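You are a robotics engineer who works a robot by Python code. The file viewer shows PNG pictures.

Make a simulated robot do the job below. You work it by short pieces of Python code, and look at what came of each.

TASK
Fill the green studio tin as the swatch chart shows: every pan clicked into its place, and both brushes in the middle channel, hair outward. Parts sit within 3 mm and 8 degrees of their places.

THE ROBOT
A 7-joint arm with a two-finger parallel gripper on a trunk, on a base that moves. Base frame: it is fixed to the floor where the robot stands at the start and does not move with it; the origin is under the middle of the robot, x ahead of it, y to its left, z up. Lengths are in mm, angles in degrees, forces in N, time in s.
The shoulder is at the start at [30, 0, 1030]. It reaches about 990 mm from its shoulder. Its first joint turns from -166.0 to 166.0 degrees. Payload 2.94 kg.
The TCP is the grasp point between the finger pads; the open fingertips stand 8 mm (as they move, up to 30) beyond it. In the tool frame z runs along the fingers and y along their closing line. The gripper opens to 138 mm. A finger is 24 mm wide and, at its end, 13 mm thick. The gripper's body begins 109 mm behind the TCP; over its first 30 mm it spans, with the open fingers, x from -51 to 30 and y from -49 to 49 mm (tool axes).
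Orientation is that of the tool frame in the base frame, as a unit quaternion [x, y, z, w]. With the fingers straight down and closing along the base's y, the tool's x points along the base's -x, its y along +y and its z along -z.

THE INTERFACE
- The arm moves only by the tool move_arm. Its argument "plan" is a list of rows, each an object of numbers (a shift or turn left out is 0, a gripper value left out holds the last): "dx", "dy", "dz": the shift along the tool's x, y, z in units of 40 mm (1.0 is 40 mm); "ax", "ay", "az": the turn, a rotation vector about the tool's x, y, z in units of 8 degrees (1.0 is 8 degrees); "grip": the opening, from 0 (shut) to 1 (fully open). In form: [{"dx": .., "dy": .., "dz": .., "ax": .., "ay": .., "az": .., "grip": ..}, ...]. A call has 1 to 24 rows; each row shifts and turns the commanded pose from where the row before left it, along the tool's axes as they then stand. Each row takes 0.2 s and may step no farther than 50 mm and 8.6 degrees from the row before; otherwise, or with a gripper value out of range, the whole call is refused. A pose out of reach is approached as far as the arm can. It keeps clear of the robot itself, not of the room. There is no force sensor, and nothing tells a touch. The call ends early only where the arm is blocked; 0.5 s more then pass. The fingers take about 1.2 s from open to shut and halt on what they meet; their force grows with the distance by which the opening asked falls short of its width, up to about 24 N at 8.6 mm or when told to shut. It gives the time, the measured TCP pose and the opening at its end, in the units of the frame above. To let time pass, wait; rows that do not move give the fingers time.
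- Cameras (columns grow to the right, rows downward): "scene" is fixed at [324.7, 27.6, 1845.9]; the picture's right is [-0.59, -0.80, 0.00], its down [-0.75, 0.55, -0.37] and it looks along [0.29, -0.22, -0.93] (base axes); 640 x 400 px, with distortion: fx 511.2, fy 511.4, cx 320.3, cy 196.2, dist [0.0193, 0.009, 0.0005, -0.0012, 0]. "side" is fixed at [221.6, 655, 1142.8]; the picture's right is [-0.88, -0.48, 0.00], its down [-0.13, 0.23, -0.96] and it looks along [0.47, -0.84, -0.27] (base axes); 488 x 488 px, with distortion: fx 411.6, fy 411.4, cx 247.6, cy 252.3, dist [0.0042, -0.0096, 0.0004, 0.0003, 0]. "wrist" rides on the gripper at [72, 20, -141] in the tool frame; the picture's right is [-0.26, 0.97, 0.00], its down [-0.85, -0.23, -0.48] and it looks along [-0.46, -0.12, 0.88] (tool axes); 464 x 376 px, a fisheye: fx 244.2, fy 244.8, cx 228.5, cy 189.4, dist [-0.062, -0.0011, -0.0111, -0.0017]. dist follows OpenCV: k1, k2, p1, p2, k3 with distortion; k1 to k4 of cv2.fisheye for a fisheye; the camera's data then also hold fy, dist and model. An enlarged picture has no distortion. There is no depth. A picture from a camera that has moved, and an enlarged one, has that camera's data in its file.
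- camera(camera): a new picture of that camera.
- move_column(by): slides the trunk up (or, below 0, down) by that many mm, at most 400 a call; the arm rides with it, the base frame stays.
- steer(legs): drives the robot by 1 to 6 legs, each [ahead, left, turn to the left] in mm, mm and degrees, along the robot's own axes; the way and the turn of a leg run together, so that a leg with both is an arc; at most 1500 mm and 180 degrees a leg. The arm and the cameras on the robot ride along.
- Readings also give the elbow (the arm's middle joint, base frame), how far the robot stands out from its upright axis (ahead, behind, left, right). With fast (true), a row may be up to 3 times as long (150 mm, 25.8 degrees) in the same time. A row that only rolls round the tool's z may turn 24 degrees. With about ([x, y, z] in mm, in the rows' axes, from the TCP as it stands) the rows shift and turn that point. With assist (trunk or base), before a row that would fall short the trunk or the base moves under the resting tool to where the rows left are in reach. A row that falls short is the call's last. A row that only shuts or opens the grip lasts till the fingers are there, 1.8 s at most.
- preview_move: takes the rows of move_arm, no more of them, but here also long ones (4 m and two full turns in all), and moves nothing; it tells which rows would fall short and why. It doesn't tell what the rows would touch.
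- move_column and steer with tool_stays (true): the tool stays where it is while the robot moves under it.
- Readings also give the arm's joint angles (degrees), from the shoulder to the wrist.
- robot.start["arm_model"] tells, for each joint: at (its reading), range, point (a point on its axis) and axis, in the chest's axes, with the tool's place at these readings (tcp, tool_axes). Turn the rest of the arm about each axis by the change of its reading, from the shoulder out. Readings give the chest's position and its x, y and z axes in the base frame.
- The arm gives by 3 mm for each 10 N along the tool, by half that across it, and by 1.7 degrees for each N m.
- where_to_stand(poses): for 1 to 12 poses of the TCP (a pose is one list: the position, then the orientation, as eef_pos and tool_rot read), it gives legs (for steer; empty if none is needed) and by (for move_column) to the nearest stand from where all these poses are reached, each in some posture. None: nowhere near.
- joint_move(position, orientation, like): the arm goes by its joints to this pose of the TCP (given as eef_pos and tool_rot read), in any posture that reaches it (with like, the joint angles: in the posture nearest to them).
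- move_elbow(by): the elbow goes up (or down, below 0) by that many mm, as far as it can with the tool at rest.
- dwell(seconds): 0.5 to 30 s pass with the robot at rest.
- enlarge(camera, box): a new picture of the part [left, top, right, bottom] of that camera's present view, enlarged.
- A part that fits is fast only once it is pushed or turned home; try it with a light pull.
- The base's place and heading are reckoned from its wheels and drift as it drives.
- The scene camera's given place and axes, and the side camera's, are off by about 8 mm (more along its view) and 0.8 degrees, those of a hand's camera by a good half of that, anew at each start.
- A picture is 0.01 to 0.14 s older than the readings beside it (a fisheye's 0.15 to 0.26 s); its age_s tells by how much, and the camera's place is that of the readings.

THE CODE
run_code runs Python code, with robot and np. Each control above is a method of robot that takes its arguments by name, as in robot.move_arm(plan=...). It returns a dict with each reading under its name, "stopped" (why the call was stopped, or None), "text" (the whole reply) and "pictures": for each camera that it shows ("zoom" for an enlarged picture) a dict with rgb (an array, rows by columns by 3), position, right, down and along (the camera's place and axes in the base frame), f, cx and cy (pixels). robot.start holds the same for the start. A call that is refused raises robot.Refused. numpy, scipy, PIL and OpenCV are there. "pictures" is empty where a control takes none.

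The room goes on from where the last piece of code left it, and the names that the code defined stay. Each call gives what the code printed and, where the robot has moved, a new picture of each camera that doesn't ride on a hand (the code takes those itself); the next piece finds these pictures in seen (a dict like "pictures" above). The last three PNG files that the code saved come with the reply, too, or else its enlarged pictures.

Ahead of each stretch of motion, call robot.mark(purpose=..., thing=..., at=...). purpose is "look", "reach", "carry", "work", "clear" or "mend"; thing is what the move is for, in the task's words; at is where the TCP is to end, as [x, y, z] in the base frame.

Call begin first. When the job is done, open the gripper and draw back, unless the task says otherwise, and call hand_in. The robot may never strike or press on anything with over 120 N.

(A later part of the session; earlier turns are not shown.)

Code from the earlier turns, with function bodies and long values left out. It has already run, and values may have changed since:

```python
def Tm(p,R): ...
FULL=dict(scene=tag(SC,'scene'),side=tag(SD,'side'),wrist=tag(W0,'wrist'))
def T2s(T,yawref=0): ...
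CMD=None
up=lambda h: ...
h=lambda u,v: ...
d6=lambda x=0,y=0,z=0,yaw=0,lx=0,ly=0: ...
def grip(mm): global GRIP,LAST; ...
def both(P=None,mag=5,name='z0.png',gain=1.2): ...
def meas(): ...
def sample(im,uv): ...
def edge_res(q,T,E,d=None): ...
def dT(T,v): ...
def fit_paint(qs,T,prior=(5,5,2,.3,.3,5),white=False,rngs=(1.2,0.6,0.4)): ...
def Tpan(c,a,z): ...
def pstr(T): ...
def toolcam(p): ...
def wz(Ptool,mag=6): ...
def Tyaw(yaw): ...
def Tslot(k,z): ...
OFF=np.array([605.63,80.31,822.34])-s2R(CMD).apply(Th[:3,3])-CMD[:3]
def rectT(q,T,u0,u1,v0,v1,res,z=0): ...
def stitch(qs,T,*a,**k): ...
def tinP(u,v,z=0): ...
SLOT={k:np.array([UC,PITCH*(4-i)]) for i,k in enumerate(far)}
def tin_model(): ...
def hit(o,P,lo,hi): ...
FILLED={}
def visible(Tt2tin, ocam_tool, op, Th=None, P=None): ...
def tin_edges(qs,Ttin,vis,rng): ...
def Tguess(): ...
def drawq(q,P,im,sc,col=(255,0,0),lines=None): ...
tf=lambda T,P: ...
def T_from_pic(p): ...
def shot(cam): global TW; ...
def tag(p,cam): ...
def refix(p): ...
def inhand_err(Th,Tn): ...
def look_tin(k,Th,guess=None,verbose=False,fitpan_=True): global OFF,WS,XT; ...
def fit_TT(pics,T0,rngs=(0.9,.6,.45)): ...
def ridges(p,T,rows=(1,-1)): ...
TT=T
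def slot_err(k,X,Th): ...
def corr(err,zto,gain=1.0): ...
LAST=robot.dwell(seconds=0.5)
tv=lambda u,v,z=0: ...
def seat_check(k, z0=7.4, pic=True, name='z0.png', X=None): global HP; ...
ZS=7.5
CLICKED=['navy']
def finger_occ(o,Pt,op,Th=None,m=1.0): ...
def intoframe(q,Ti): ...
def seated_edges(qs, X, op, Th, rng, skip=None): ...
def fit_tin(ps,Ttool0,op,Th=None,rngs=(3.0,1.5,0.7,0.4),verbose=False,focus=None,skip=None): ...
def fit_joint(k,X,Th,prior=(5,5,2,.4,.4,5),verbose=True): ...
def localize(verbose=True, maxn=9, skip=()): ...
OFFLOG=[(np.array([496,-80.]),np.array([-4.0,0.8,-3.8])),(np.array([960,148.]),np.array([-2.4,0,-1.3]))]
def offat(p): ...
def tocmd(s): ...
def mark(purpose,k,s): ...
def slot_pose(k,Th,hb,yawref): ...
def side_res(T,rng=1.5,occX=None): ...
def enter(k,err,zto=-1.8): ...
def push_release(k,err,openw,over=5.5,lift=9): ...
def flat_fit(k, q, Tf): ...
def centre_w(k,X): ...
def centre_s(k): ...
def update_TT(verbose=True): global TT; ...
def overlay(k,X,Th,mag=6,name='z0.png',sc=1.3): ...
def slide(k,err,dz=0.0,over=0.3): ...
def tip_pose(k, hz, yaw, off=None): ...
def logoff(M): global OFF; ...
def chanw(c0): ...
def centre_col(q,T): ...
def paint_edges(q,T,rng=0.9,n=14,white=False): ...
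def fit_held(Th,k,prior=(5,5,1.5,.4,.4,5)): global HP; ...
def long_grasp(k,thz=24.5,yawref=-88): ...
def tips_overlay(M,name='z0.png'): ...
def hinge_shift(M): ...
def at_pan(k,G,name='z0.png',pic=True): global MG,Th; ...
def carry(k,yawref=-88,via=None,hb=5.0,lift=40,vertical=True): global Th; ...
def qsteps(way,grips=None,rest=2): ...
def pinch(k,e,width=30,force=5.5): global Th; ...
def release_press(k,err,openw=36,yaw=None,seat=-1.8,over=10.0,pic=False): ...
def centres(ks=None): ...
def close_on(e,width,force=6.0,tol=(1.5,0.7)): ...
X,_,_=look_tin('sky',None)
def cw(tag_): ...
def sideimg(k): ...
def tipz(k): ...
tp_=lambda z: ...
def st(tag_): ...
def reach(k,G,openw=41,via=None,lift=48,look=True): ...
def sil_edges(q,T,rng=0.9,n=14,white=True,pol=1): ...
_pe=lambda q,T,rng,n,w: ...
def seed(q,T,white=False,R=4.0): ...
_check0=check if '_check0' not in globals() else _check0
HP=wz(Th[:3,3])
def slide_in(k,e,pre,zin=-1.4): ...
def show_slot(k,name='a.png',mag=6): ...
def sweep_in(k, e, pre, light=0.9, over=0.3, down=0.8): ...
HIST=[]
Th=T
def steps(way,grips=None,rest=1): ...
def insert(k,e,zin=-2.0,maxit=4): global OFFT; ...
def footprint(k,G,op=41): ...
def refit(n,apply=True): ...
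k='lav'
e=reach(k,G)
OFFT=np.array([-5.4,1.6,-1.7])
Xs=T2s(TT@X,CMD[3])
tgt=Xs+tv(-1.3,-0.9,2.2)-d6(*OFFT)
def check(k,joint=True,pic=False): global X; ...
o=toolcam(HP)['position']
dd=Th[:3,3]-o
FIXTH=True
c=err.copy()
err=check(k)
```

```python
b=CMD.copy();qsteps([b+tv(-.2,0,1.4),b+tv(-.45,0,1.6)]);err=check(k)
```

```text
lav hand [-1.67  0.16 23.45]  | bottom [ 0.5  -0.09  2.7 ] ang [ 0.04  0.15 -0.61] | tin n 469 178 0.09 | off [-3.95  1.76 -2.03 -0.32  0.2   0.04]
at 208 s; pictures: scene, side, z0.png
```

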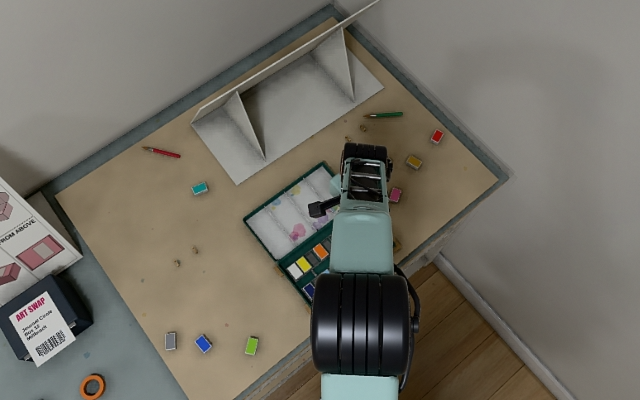

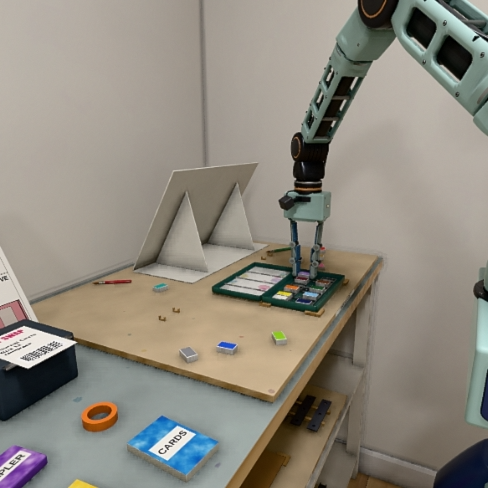

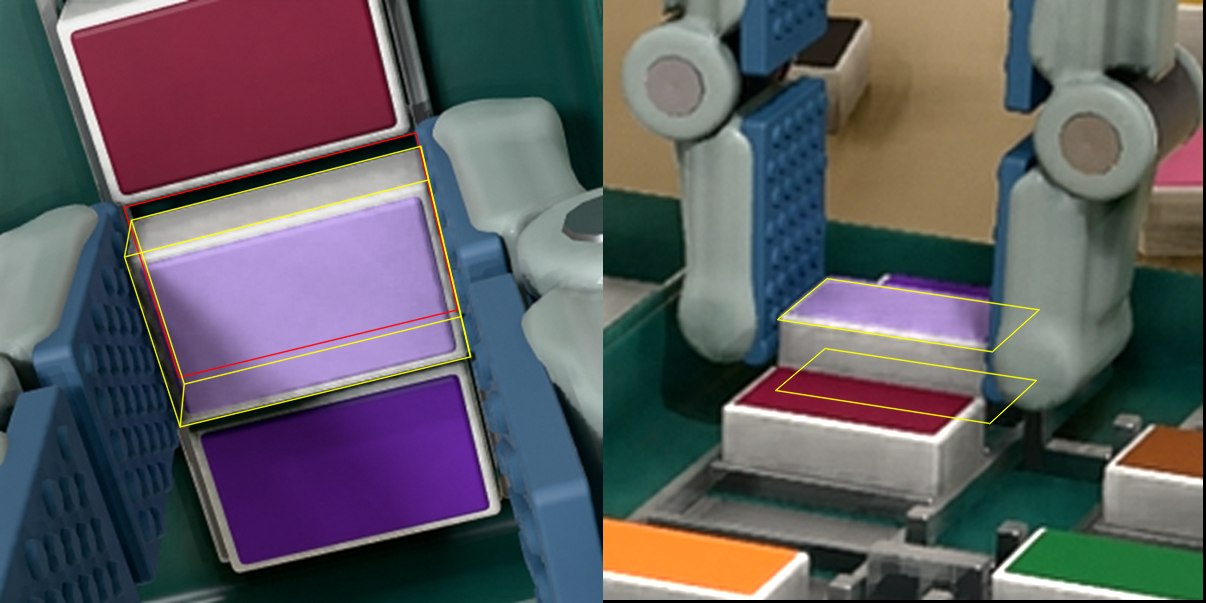

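```python
grip(36)
def state_in_slot(k):
    global X,Th,HP
    X,_,_=look_tin(k,None);Xi=np.linalg.inv(X);T0=Xi@Tm(np.r_[SLOT[k],ZS+.5],np.eye(3));HP=wz(T0[:3,3]);q=toolcam(HP)
    T,i=fit_paint([q],T0,prior=(3,3,2,2,2,3),rngs=(1.2,.7,.5,.4));Th=T
    print(k,'free fit',slot_err(k,X,T),i['n'],i['med'],'flat',centre_w(k,X),'tool',X[:3,3],'off',OFF);overlay(k,X,T)
state_in_slot(k)
```

```text
lav free fit [-0.03 -0.27 -2.54 -0.05 -0.29 -0.17] [56] [0.007] flat (array([-0.11, -0.39, -0.16]), 56, 0.025) tool [ 26.23 -64.09  35.65] off [-3.9   2.   -2.93]
at 208 s; pictures: scene, side, z0.png
```

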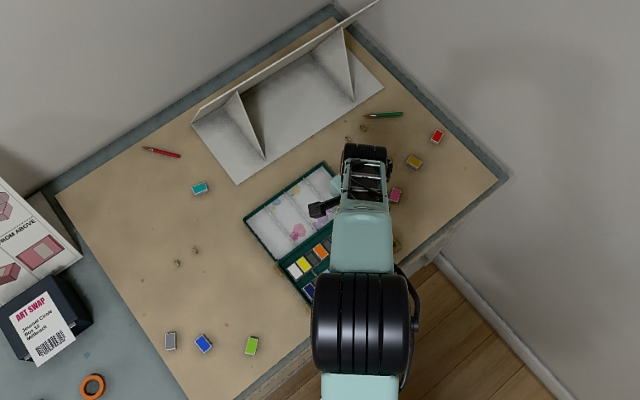

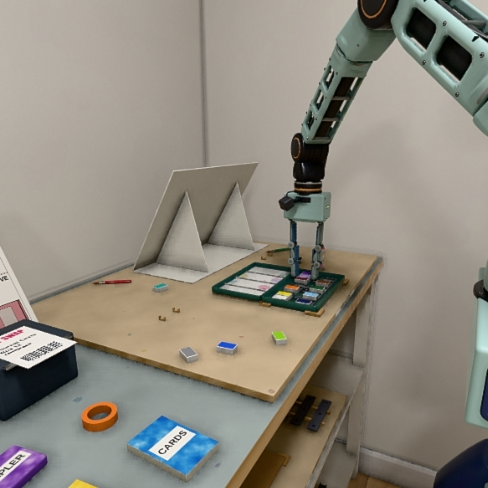

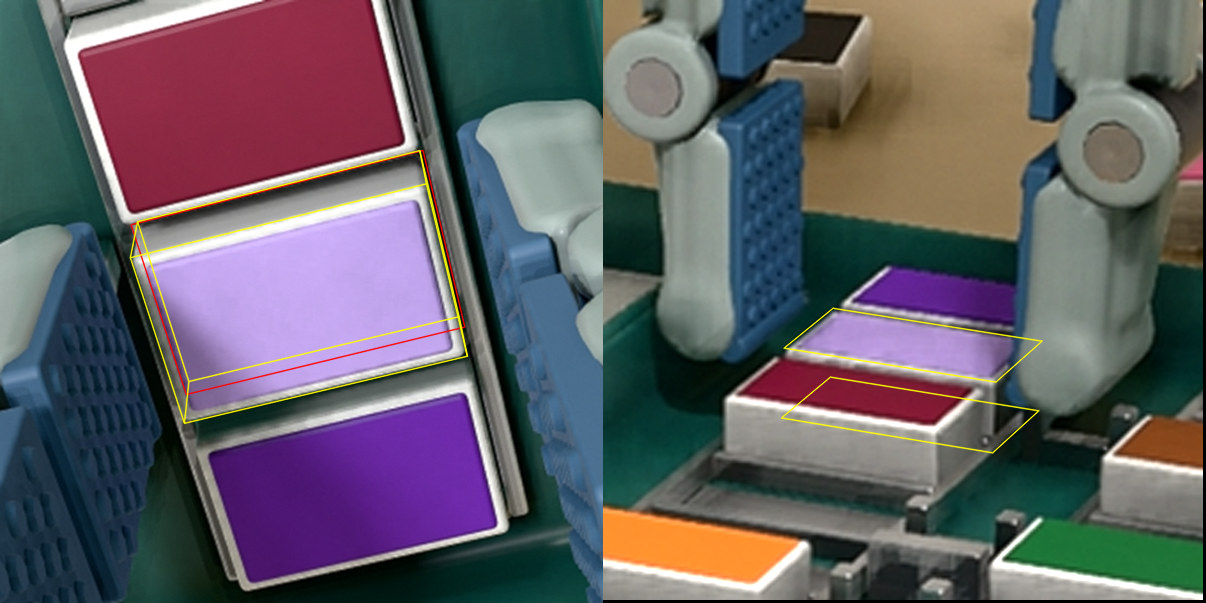

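```python
FIXTH=False;OFFT=np.array([-4.9,1.7,-2.0])
def release_press(k,err,openw=36,yaw=None,seat=-1.8,over=10.0,pic=False,opened=False):
    yaw=CMD[3] if yaw is None else yaw
    if not opened:
        dz=min(0,seat-err[2])
        if dz<-0.6:qsteps([CMD+up(dz)],rest=0)
        grip(openw)
    mark('work',k,tip_pose(k,0,yaw,np.zeros(3)))
    a=CMD.copy();H=tip_pose(k,2.2,yaw);mid=(a+H)/2;mid[2]=max(H[2],a[2]+4)-0.5;H[2]=max(H[2],mid[2])
    if np.hypot(*a[4:])<2:way=[a+up((H[2]-a[2])*.7),H];gr=[None,None]
    else:way=[a+up(5),mid+up(2),H];gr=[None,None,None]
    way+=[H,H,tip_pose(k,-1.5,yaw),tip_pose(k,-6.5,yaw),tip_pose(k,-over,yaw),tip_pose(k,-over,yaw)];gr+=[0]*6
    qsteps(way,gr,rest=1)
    FILLED[k]=ZS
    X,_,_=look_tin(k,None);tp=(X@[0,0,29.8,1])[:3]-np.r_[SLOT[k],ZS];print('pressed',k,'tip',tp,'give',(OFF-OFFT).round(1),'open',LAST['opening'])
    if pic or tp[2]>-1.8:overlay(k,X,None,name='z1.png')
    if tp[2]>-1.2:raise RuntimeError('pan stands high')
release_press(k,err,opened=True,pic=True)
```

```text
pressed lav tip [-0.17 -0.51 -3.36] give [-0.3 -0.5  6.6] open 0.0
at 211 s; pictures: scene, side, z1.png
```

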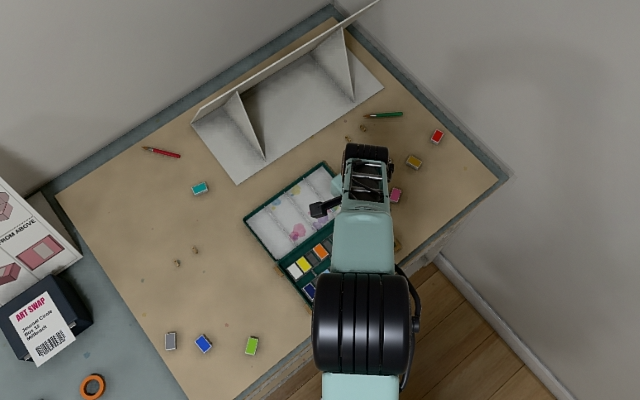

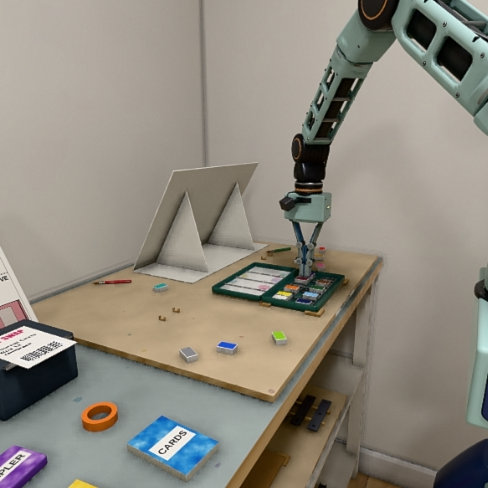

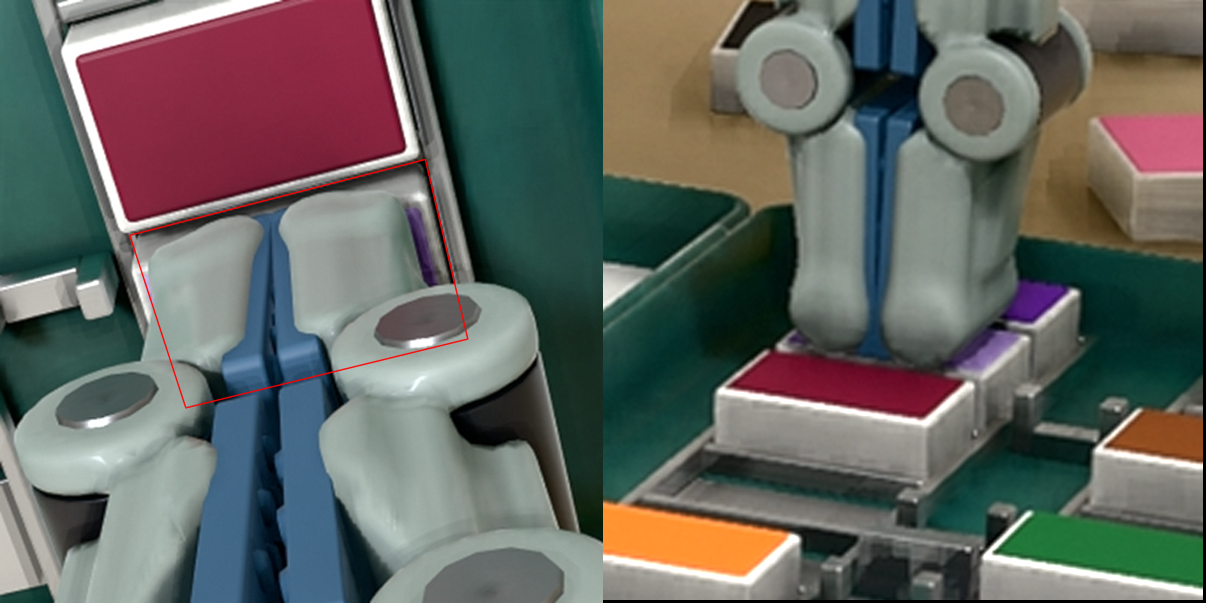

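```python
def pinch(k,e,width=30,force=5.5,sink=1.2):
    global Th
    e=e.copy();e[2]-=sink
    if abs(e[2])<0.9:e[2]=0
    move=abs(e[2])>0 or abs(Th[0,3])>0.8 or abs(Th[1,3])>2 or abs(e[3])>=2
    z=Th[2,3]-sink-e[2]
    if move:
        d=-e*0.75;d[3]=-e[3];d[4:]=0;qsteps([CMD+d*0.6,CMD+d],[None,(width+5)/138],rest=0)
    grip(width-force);print('open',LAST['opening'],'moved',move)
    FULL['wrist']=shot('wrist');T=Th.copy();T[:3,3]=[0,0.2,z] if np.hypot(*CMD[4:])<1 else T[:3,3]
    Th,i=fit_held(T,k,prior=(5,5,.7,.2,.2,5));print('held',Th[:3,3],pstr(Th)[3:],i['n'],i['med'])
    if not(width-1.5<LAST['opening']<width+1.5 and i['n'][0]>=48 and i['med'][0]<0.03):
        overlay(None,np.linalg.inv(TT)@MG,Th);raise RuntimeError('doubtful hold')
OFFLOG[:]=[(np.array([500.,-150]),np.array([-4.9,1.7,-3.4])),(np.array([480.,0]),np.array([-4.3,1.6,-3.4])),(np.array([782.,50]),np.array([-4.9,1.7,-3.4]))]
k='lime';G=long_grasp(k,thz=25.3);print(G);e=reach(k,G)
update_TT();centres()
```

```text
[ 479.88   74.6   848.96 -139.61    0.      0.  ]
t 213.6 q [-5.8, 26.2, -14.1, 131.5, 15.2, 23.7, 119.0] open 40.4
lime v [-0.04 -0.09  0.14] hinge [] size z 27.4 [56] [0.006] | hand err [ 2.39 -1.01  1.98 -0.46  0.17 -0.07] in hand [-1.22 -2.19 27.27]
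tin moved [-0.01 -0.09] -0.0 n 571 190
  centres: navy [ 0.    0.09 -0.07]; brown [ 0.04  0.01 -0.12]; green [0.02 0.06 0.34]; orange [0.04 0.05 0.29]; yellow [ 0.09  0.04 -0.23]; sky [0.04 0.05 0.05]; wine [-0.04 -0.01  0.02]; purple [ 0.01 -0.08  0.11]; lav [ 0.06 -0.02 -0.08]
at 214 s; pictures: scene, side, z0.png
```

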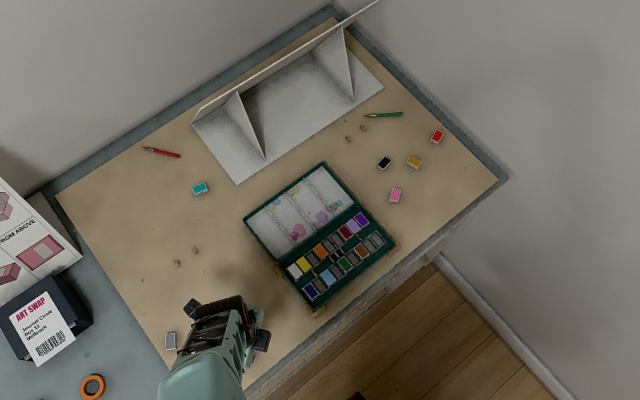

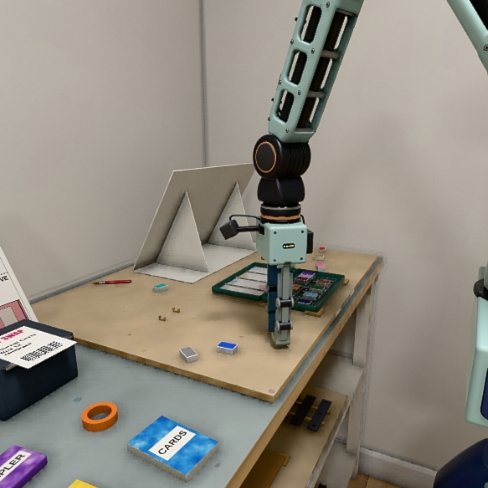

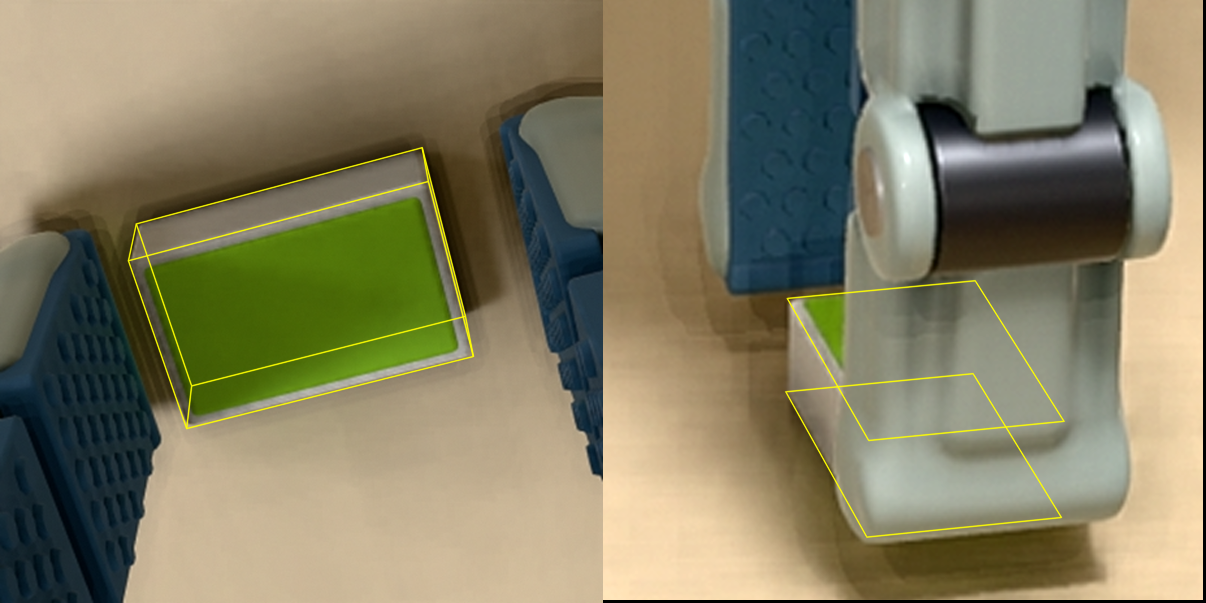

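```python
pinch(k,e);err=carry(k,hb=4.5);overlay(k,X,Th)
```

```text
open 30.0 moved True
held [-0.83  0.24 25.93] [ 89.77  -0.12 179.75] [54] [0.015]
t 217.8 q [34.8, 36.1, -5.7, 106.4, 5.1, 37.8, 45.2] open 30.0
  lime ERR [ 1.17  0.67  6.19 -0.24  0.29 -0.48] wrist [1.2  0.8  6.49] hand [-0.9   0.14 26.1 ] [52] [0.009] tin 446 170 0.06 off [-3.5  2.6 -0.1]
at 218 s; pictures: scene, side, z0.png
```

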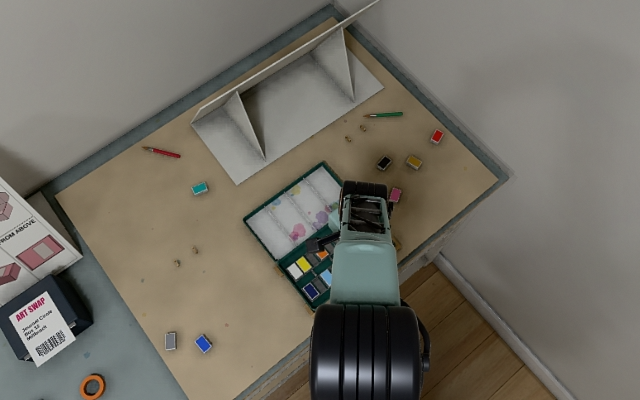

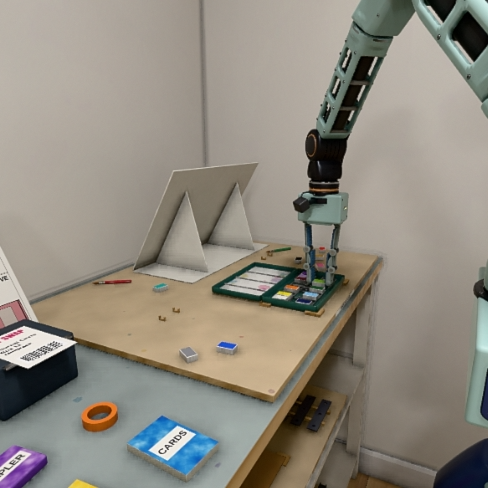

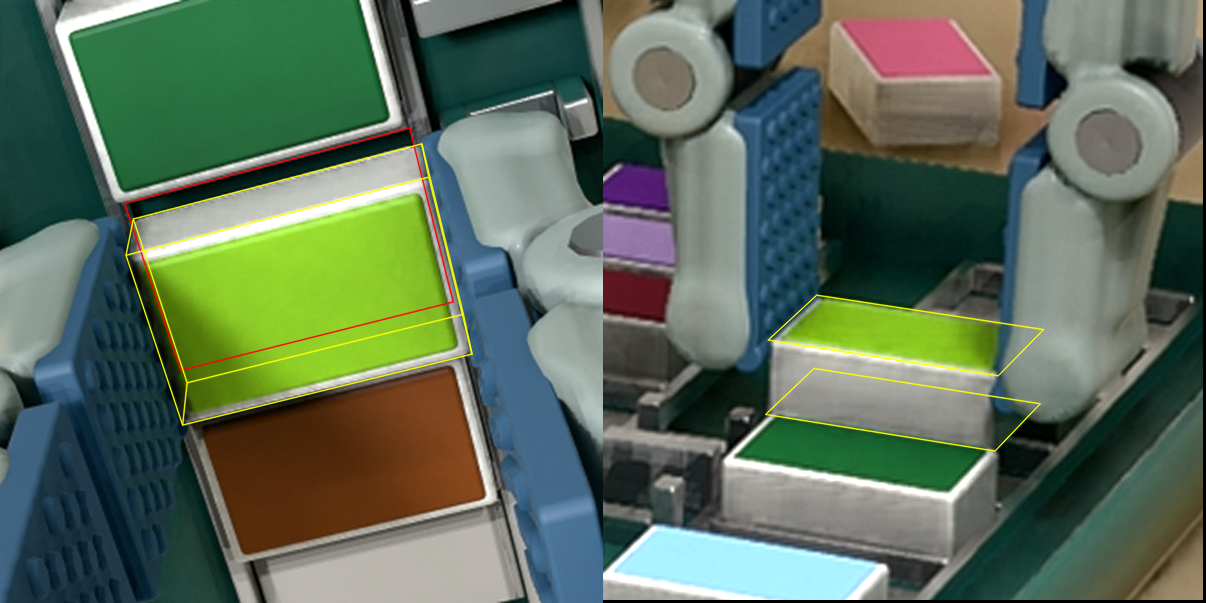

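```python
def insert(k,e,zin=-1.5,maxit=4):
    global OFFT
    L=[OFFT.copy()];Wt=[0.3];want=None
    for it in range(maxit+1):
        HIST.append((k,e.copy(),OFF.copy()))
        if want is not None and e[2]>1.0 and e[2]-want>1.9:print('blocked above the frame');break
        if e[2]>0.8 or e[2]<-0.8:L.append(OFF.copy());Wt.append(1.)
        base=np.average(L,0,Wt)
        lat=np.abs(e[:2]).max();pre=OFF[2]-base[2]-0.3
        if (e[2]<-0.6 and lat<0.8) or (e[2]<0.7 and lat<0.5) or it==maxit:break
        c=e.copy()
        if abs(c[3])<0.45:c[3]=0
        dev=(TT[:3,:3].T@(OFF-base))[:2]
        if e[2]>2.9:
            c[:2]-=0.9*dev;qsteps([corr(c,(e[2]+1.5)/2),corr(c,1.5)]);want=1.5
        elif e[2]>0.5:
            c[:2]=0.85*(c[:2]-0.5*dev)
            if np.abs(c[:2]).max()>1.2:want=max(e[2]-.5,0.9);qsteps([corr(c,want)])
            else:want=zin;qsteps([corr(c,min(e[2],0.9)),corr(c,-0.2),corr(c,zin)])
        else:
            d=-0.8*e[:2];b=CMD+d6(yaw=-c[3]);p=max(pre,0.6);want=zin
            qsteps([b+tv(*(d*.3),p+0.3),b+tv(*d,p+0.5),b+tv(*d,p-0.4),b+tv(*d,p+zin)])
        e=check(k)
    OFFT=base
    overlay(k,X,Th);print('t',LAST['clock'],'OFFT',OFFT);return e
err=insert(k,err,maxit=3)
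```

```text
lime ERR [ 0.18 -0.86  0.88 -0.25  0.35 -0.57] wrist [ 0.15 -0.94  0.66] hand [-0.68  0.19 25.58] [52] [0.01] tin 448 169 0.07 off [-3.6  1.4 -1.3]
  lime ERR [-0.33  0.01 -1.24 -0.25  0.38 -0.48] wrist [-0.35 -0.12 -1.54] hand [-0.66  0.21 25.53] [53] [0.01] tin 449 175 0.07 off [-4.   1.7 -1.1]
t 219.8 OFFT [-3.8   1.87 -0.94]
at 220 s; pictures: scene, side, z0.png
```

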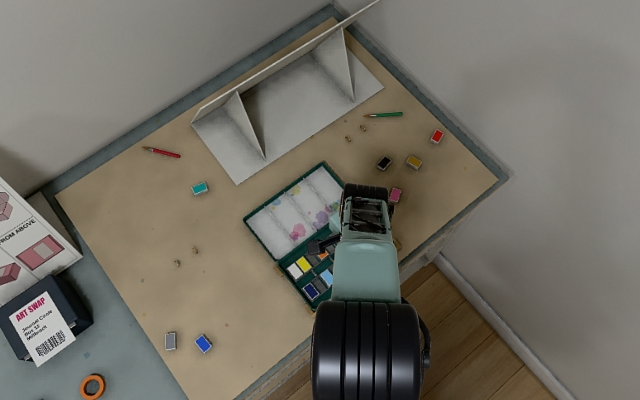

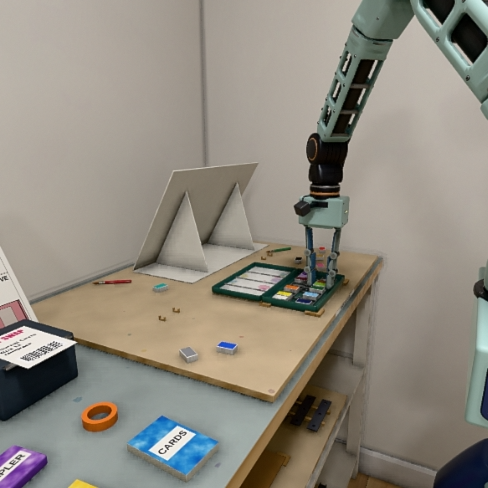

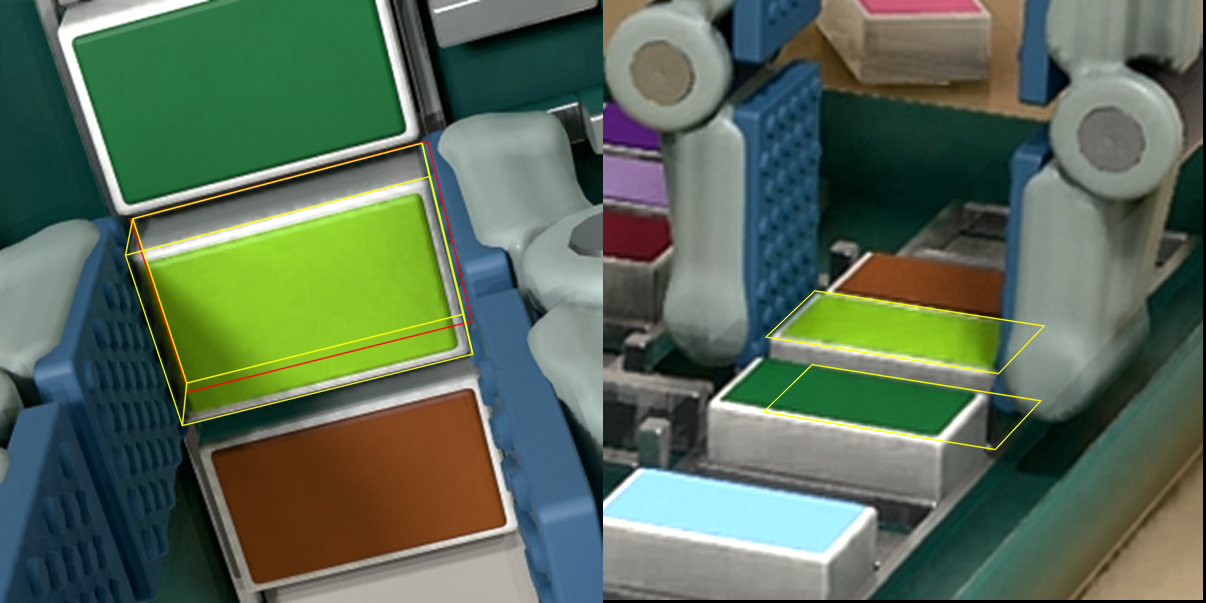

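```python
def finish(k,**kw):
    grip(36);state_in_slot(k);s=slot_err(k,X,Th)
    if not(s[2]<-1.9 and np.abs(s[:2]).max()<0.8 and np.abs(s[4:]).max()<2.5):raise RuntimeError('not seated')
    release_press(k,s,opened=True,**kw)
finish(k)
OFFLOG[1]=(np.array([500.,70]),np.array([-3.3,1.3,-2.7]))
k='blue';G=long_grasp(k,thz=25.3);print(G);e=reach(k,G)
update_TT();centres()
```

```text
lime free fit [-0.35 -0.12 -3.02 -0.2   0.22 -0.11] [56] [0.006] flat (array([-0.31, -0.06, -0.11]), 56, 0.009) tool [-27.42 -21.14  34.64] off [-5.21  1.72 -1.13]
pressed lime tip [-1.02  0.42 -2.96] give [-1.1  0.5  7. ] open 0.0
[539.29 147.11 848.96 -83.67   0.     0.  ]
t 226.1 q [-5.1, 30.7, -1.2, 120.5, 1.5, 28.9, 86.9] open 40.6
blue v [-0.09  0.2  -0.59] hinge [array([-3.5,  4. ]), array([0. , 4.5])] size z 27.1 [56] [0.006] | hand err [-1.   -1.03  0.49 -0.65 -0.2   0.08] in hand [ 0.88  1.39 25.79]
tin moved [-0.03  0.01] -0.01 n 521 174
  centres: navy [-0.03  0.06 -0.04]; brown [ 0.05  0.01 -0.1 ]; green [-0.05  0.43 -0.23]; orange [0.04 0.06 0.24]; yellow [ 0.1   0.05 -0.21]; sky [0.04 0.05 0.  ]; wine [-0.03 -0.    0.01]; purple [-0.   -0.07  0.12]; lav [ 0.06 -0.01 -0.08]; lime [ 0.07 -0.05 -0.25]
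at 226 s; pictures: scene, side, z0.png
```

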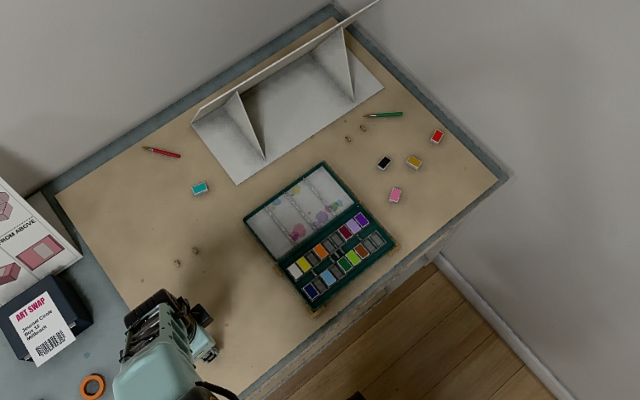

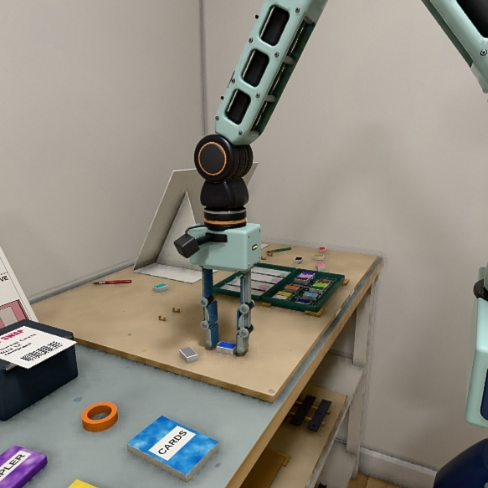

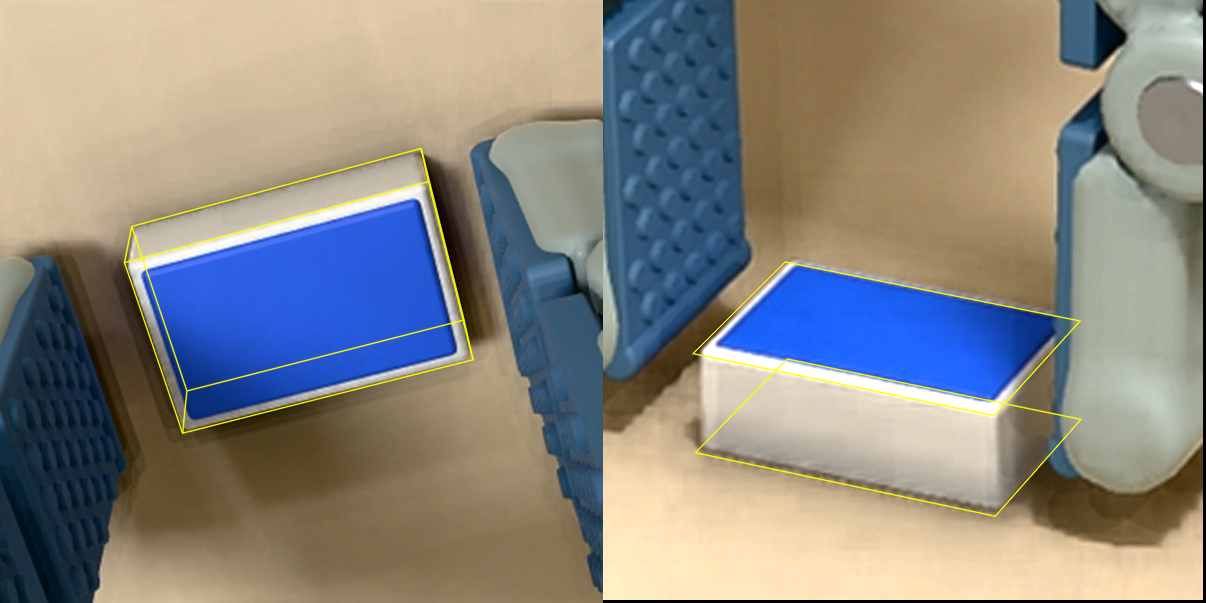

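```python
CLICKED.remove('green');e[2]=1.0;e[:2]*=0.8
pinch(k,e);err=carry(k,hb=4.5);overlay(k,X,Th)
```

```text
open 30.1 moved True
held [-1.07  0.1  26.67] [ 90.08   0.27 179.88] [56] [0.008]
t 230.9 q [26.7, 30.5, -4.4, 117.5, 3.8, 32.2, 54.5] open 30.1
  blue ERR [ 0.03  0.64  5.33 -0.   -0.17 -0.31] wrist [-0.1   0.16  4.21] hand [-0.62  0.21 25.57] [56] [0.006] tin 147 64 0.04 off [-3.8  2.2 -1.2]
at 231 s; pictures: scene, side, z0.png
```

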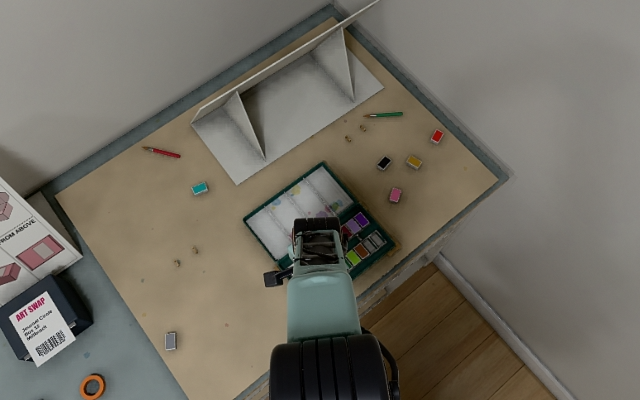

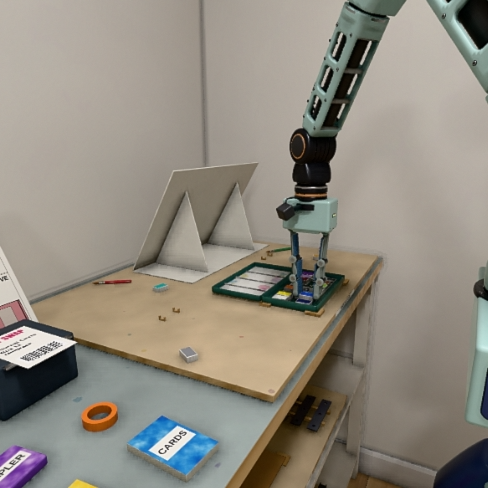

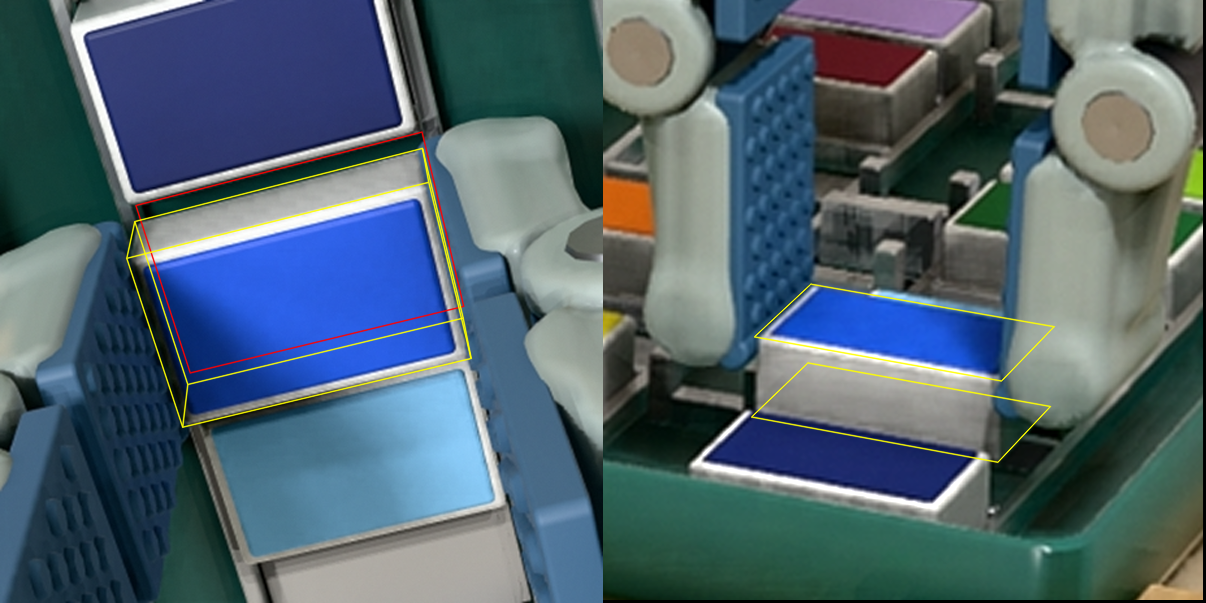

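```python
err=insert(k,err,zin=-0.9,maxit=3)
```

```text
blue ERR [ 0.46 -0.17  0.83  0.06 -0.28 -0.34] wrist [ 0.35 -0.67 -0.33] hand [-0.59  0.22 25.51] [56] [0.007] tin 144 65 0.03 off [-3.4  2.  -1.9]
  blue ERR [ 0.26 -0.42 -0.08  0.04 -0.31 -0.12] wrist [ 0.14 -0.9  -1.2 ] hand [-0.59  0.21 25.51] [56] [0.007] tin 144 65 0.03 off [-3.3  1.5 -1.1]
t 232.9 OFFT [-3.62  2.06 -1.5 ]
at 233 s; pictures: scene, side, z0.png
```

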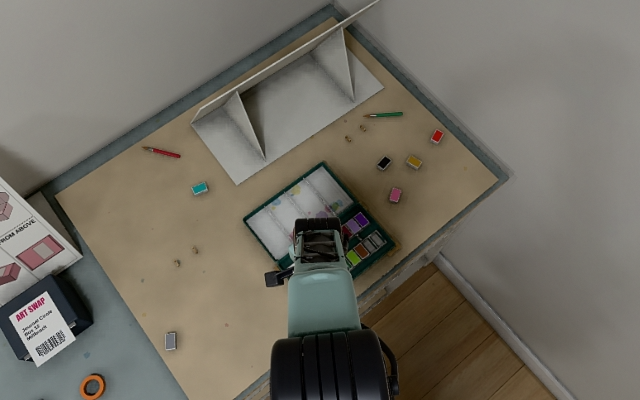

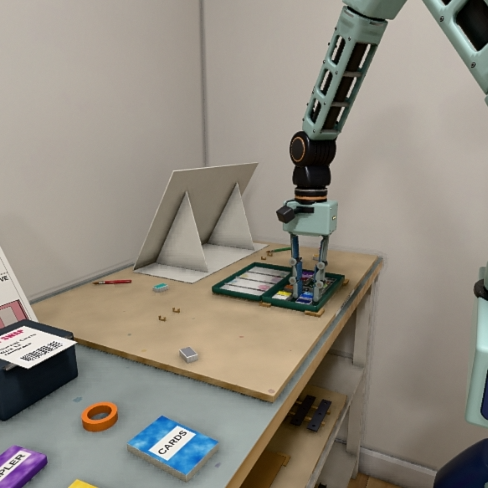

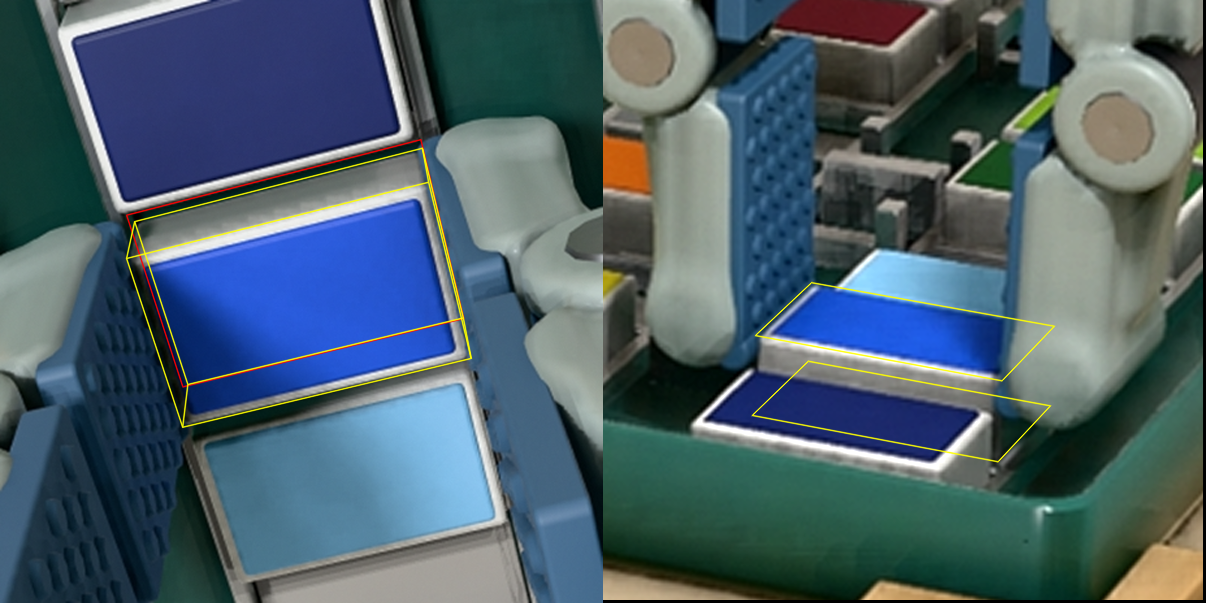

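```python
b=CMD.copy();qsteps([b+tv(-.15,.4,0),b+tv(-.15,.4,-0.5)]);err=check(k)
if np.abs(err[:2]).max()<0.5:finish(k)
else:overlay(k,X,Th)
```

```text
blue ERR [-0.09 -0.38 -1.43  0.11 -0.28 -0.13] wrist [-0.17 -0.72 -2.23] hand [-0.74  0.19 25.85] [56] [0.006] tin 150 71 0.03 off [-3.4  1.3 -1.6]
blue free fit [-0.47 -0.61 -3.66  0.02  0.06  0.  ] [56] [0.005] flat (array([-0.39, -0.26,  0.03]), 56, 0.053) tool [-25.52  66.03  34.78] off [-2.82  0.93 -1.67]
pressed blue tip [-0.54 -0.74 -3.23] give [-0.5 -0.5  6.8] open 0.1
at 237 s; pictures: scene, side, z0.png
```

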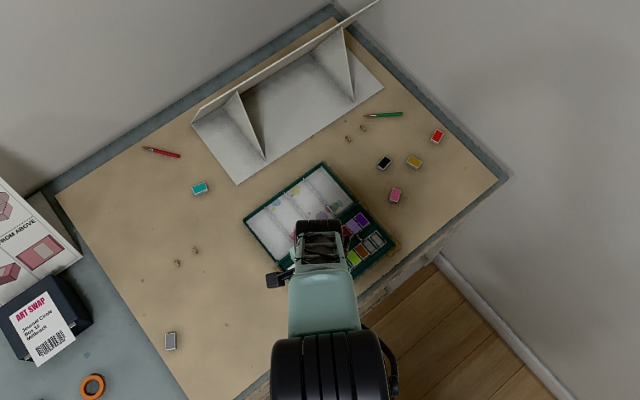

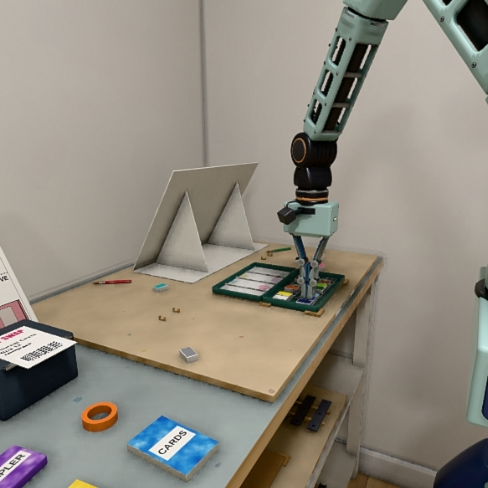

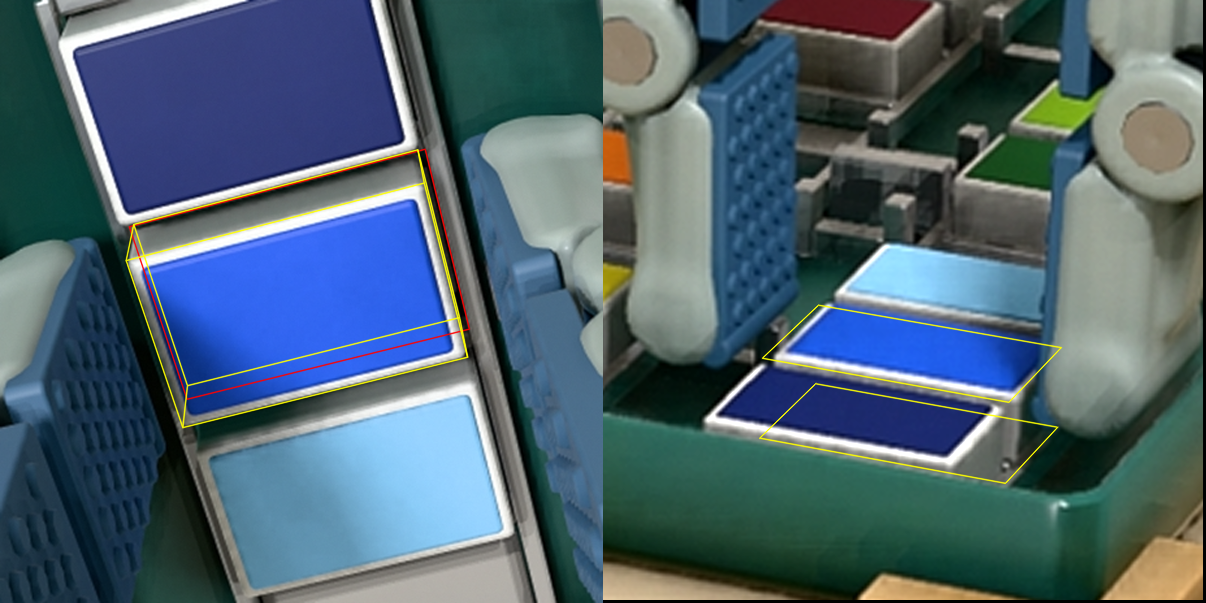

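```python
OFFLOG.append((np.array([540.,150]),np.array([-4.3,0.9,-2.7])))
k='grey';G=long_grasp(k,thz=25.3);print(G);e=reach(k,G)
update_TT();centres()
```

```text
[ 581.47  194.89  848.96 -118.79    0.      0.  ]
t 240.2 q [-15.8, 35.5, -7.1, 111.1, 7.4, 33.7, 123.0] open 40.7
grey v [-0.4  -1.48 -0.14] hinge [] size z 26.8 [56] [0.007] | hand err [ 0.28  1.8   1.7  -0.29  0.05 -0.04] in hand [-1.7   0.81 27.  ]
tin moved [-0.74  0.08] 0.32 n 488 158
  centres: navy [-0.02  0.14 -0.08]; brown [ 0.04  0.02 -0.11]; green [-0.06  0.37 -0.2 ]; orange [0.04 0.07 0.25]; yellow [ 0.09  0.02 -0.19]; sky [0.06 0.06 0.05]; wine [ 0.11 -0.05  0.05]; purple [ 0.   -0.05  0.15]; lav [ 0.05 -0.01 -0.1 ]; lime [ 0.07 -0.04 -0.21]; blue [ 0.03  0.07 -0.11]
at 240 s; pictures: scene, side, z0.png
```

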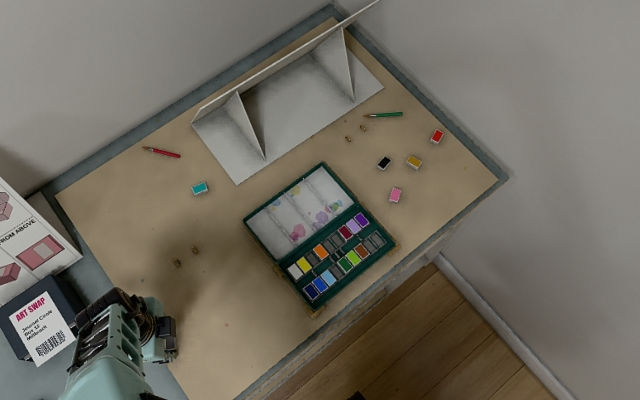

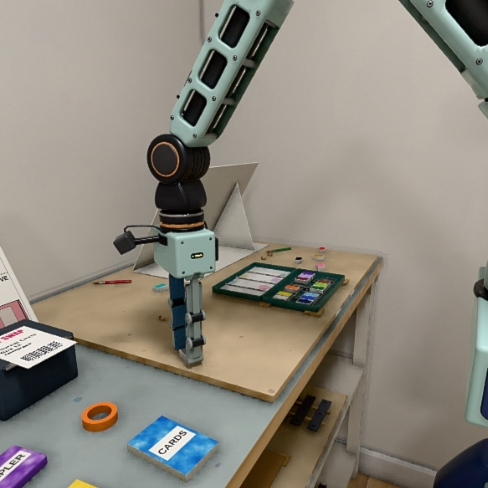

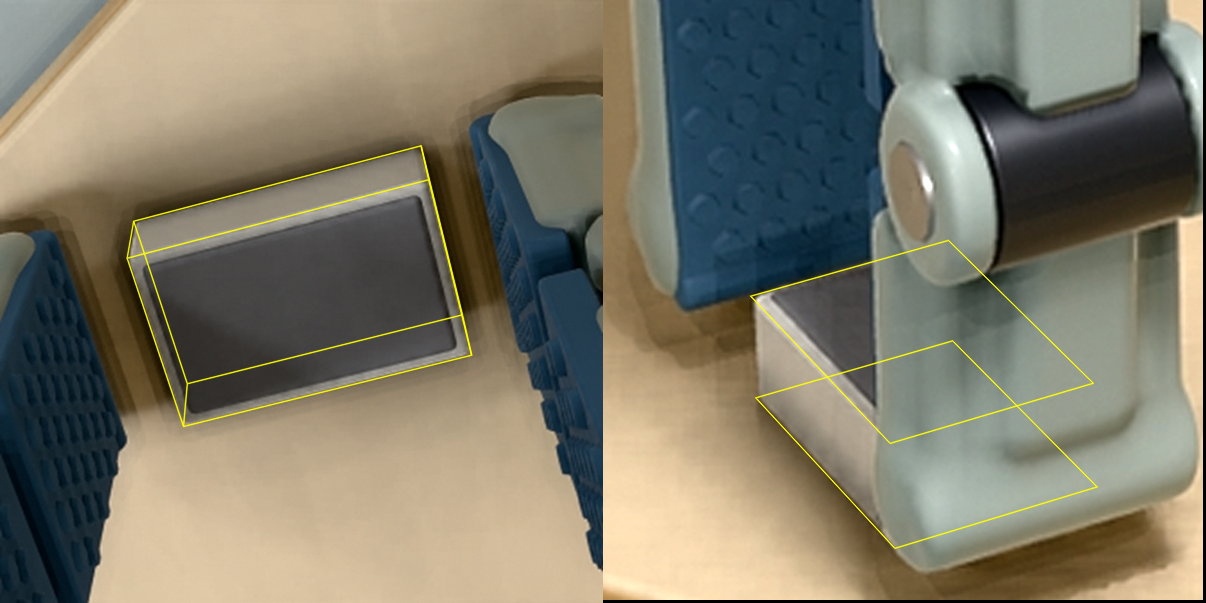

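```python
e[:3]+=MG[:3,0]*1.0
pinch(k,e);err=carry(k,hb=4.5);err=insert(k,err,zin=-1.3,maxit=3)
```

```text
open 30.0 moved True
held [ 1.28  0.2  26.63] [ 90.12  -0.   179.91] [56] [0.014]
t 245.9 q [41.9, 39.2, -2.4, 100.1, 2.5, 40.7, 42.3] open 30.0
  grey ERR [-2.79 -0.07  3.83 -0.02 -0.19 -0.23] wrist [-2.82 -0.15  3.63] hand [ 1.36  0.2  26.48] [56] [0.01] tin 432 163 0.07 off [-6.4  1.8 -2.3]
  grey ERR [ 0.27 -0.71  1.   -0.08  0.   -0.47] wrist [ 0.27 -0.74  0.9 ] hand [ 1.29  0.17 26.69] [56] [0.009] tin 438 164 0.07 off [-5.4  1.3 -2.6]
  grey ERR [ 0.51 -0.48  0.07 -0.11  0.08 -0.51] wrist [ 0.52 -0.55 -0.13] hand [ 1.33  0.17 26.58] [56] [0.009] tin 437 162 0.07 off [-5.   1.1 -1.3]
  grey ERR [ 0.57 -0.37  0.07 -0.19 -0.07 -0.37] wrist [ 0.55 -0.5  -0.24] hand [ 1.37  0.19 26.48] [56] [0.007] tin 436 162 0.07 off [-4.6  0.7 -0.8]
t 249.1 OFFT [-5.63  1.63 -2.33]
at 249 s; pictures: scene, side, z0.png
```

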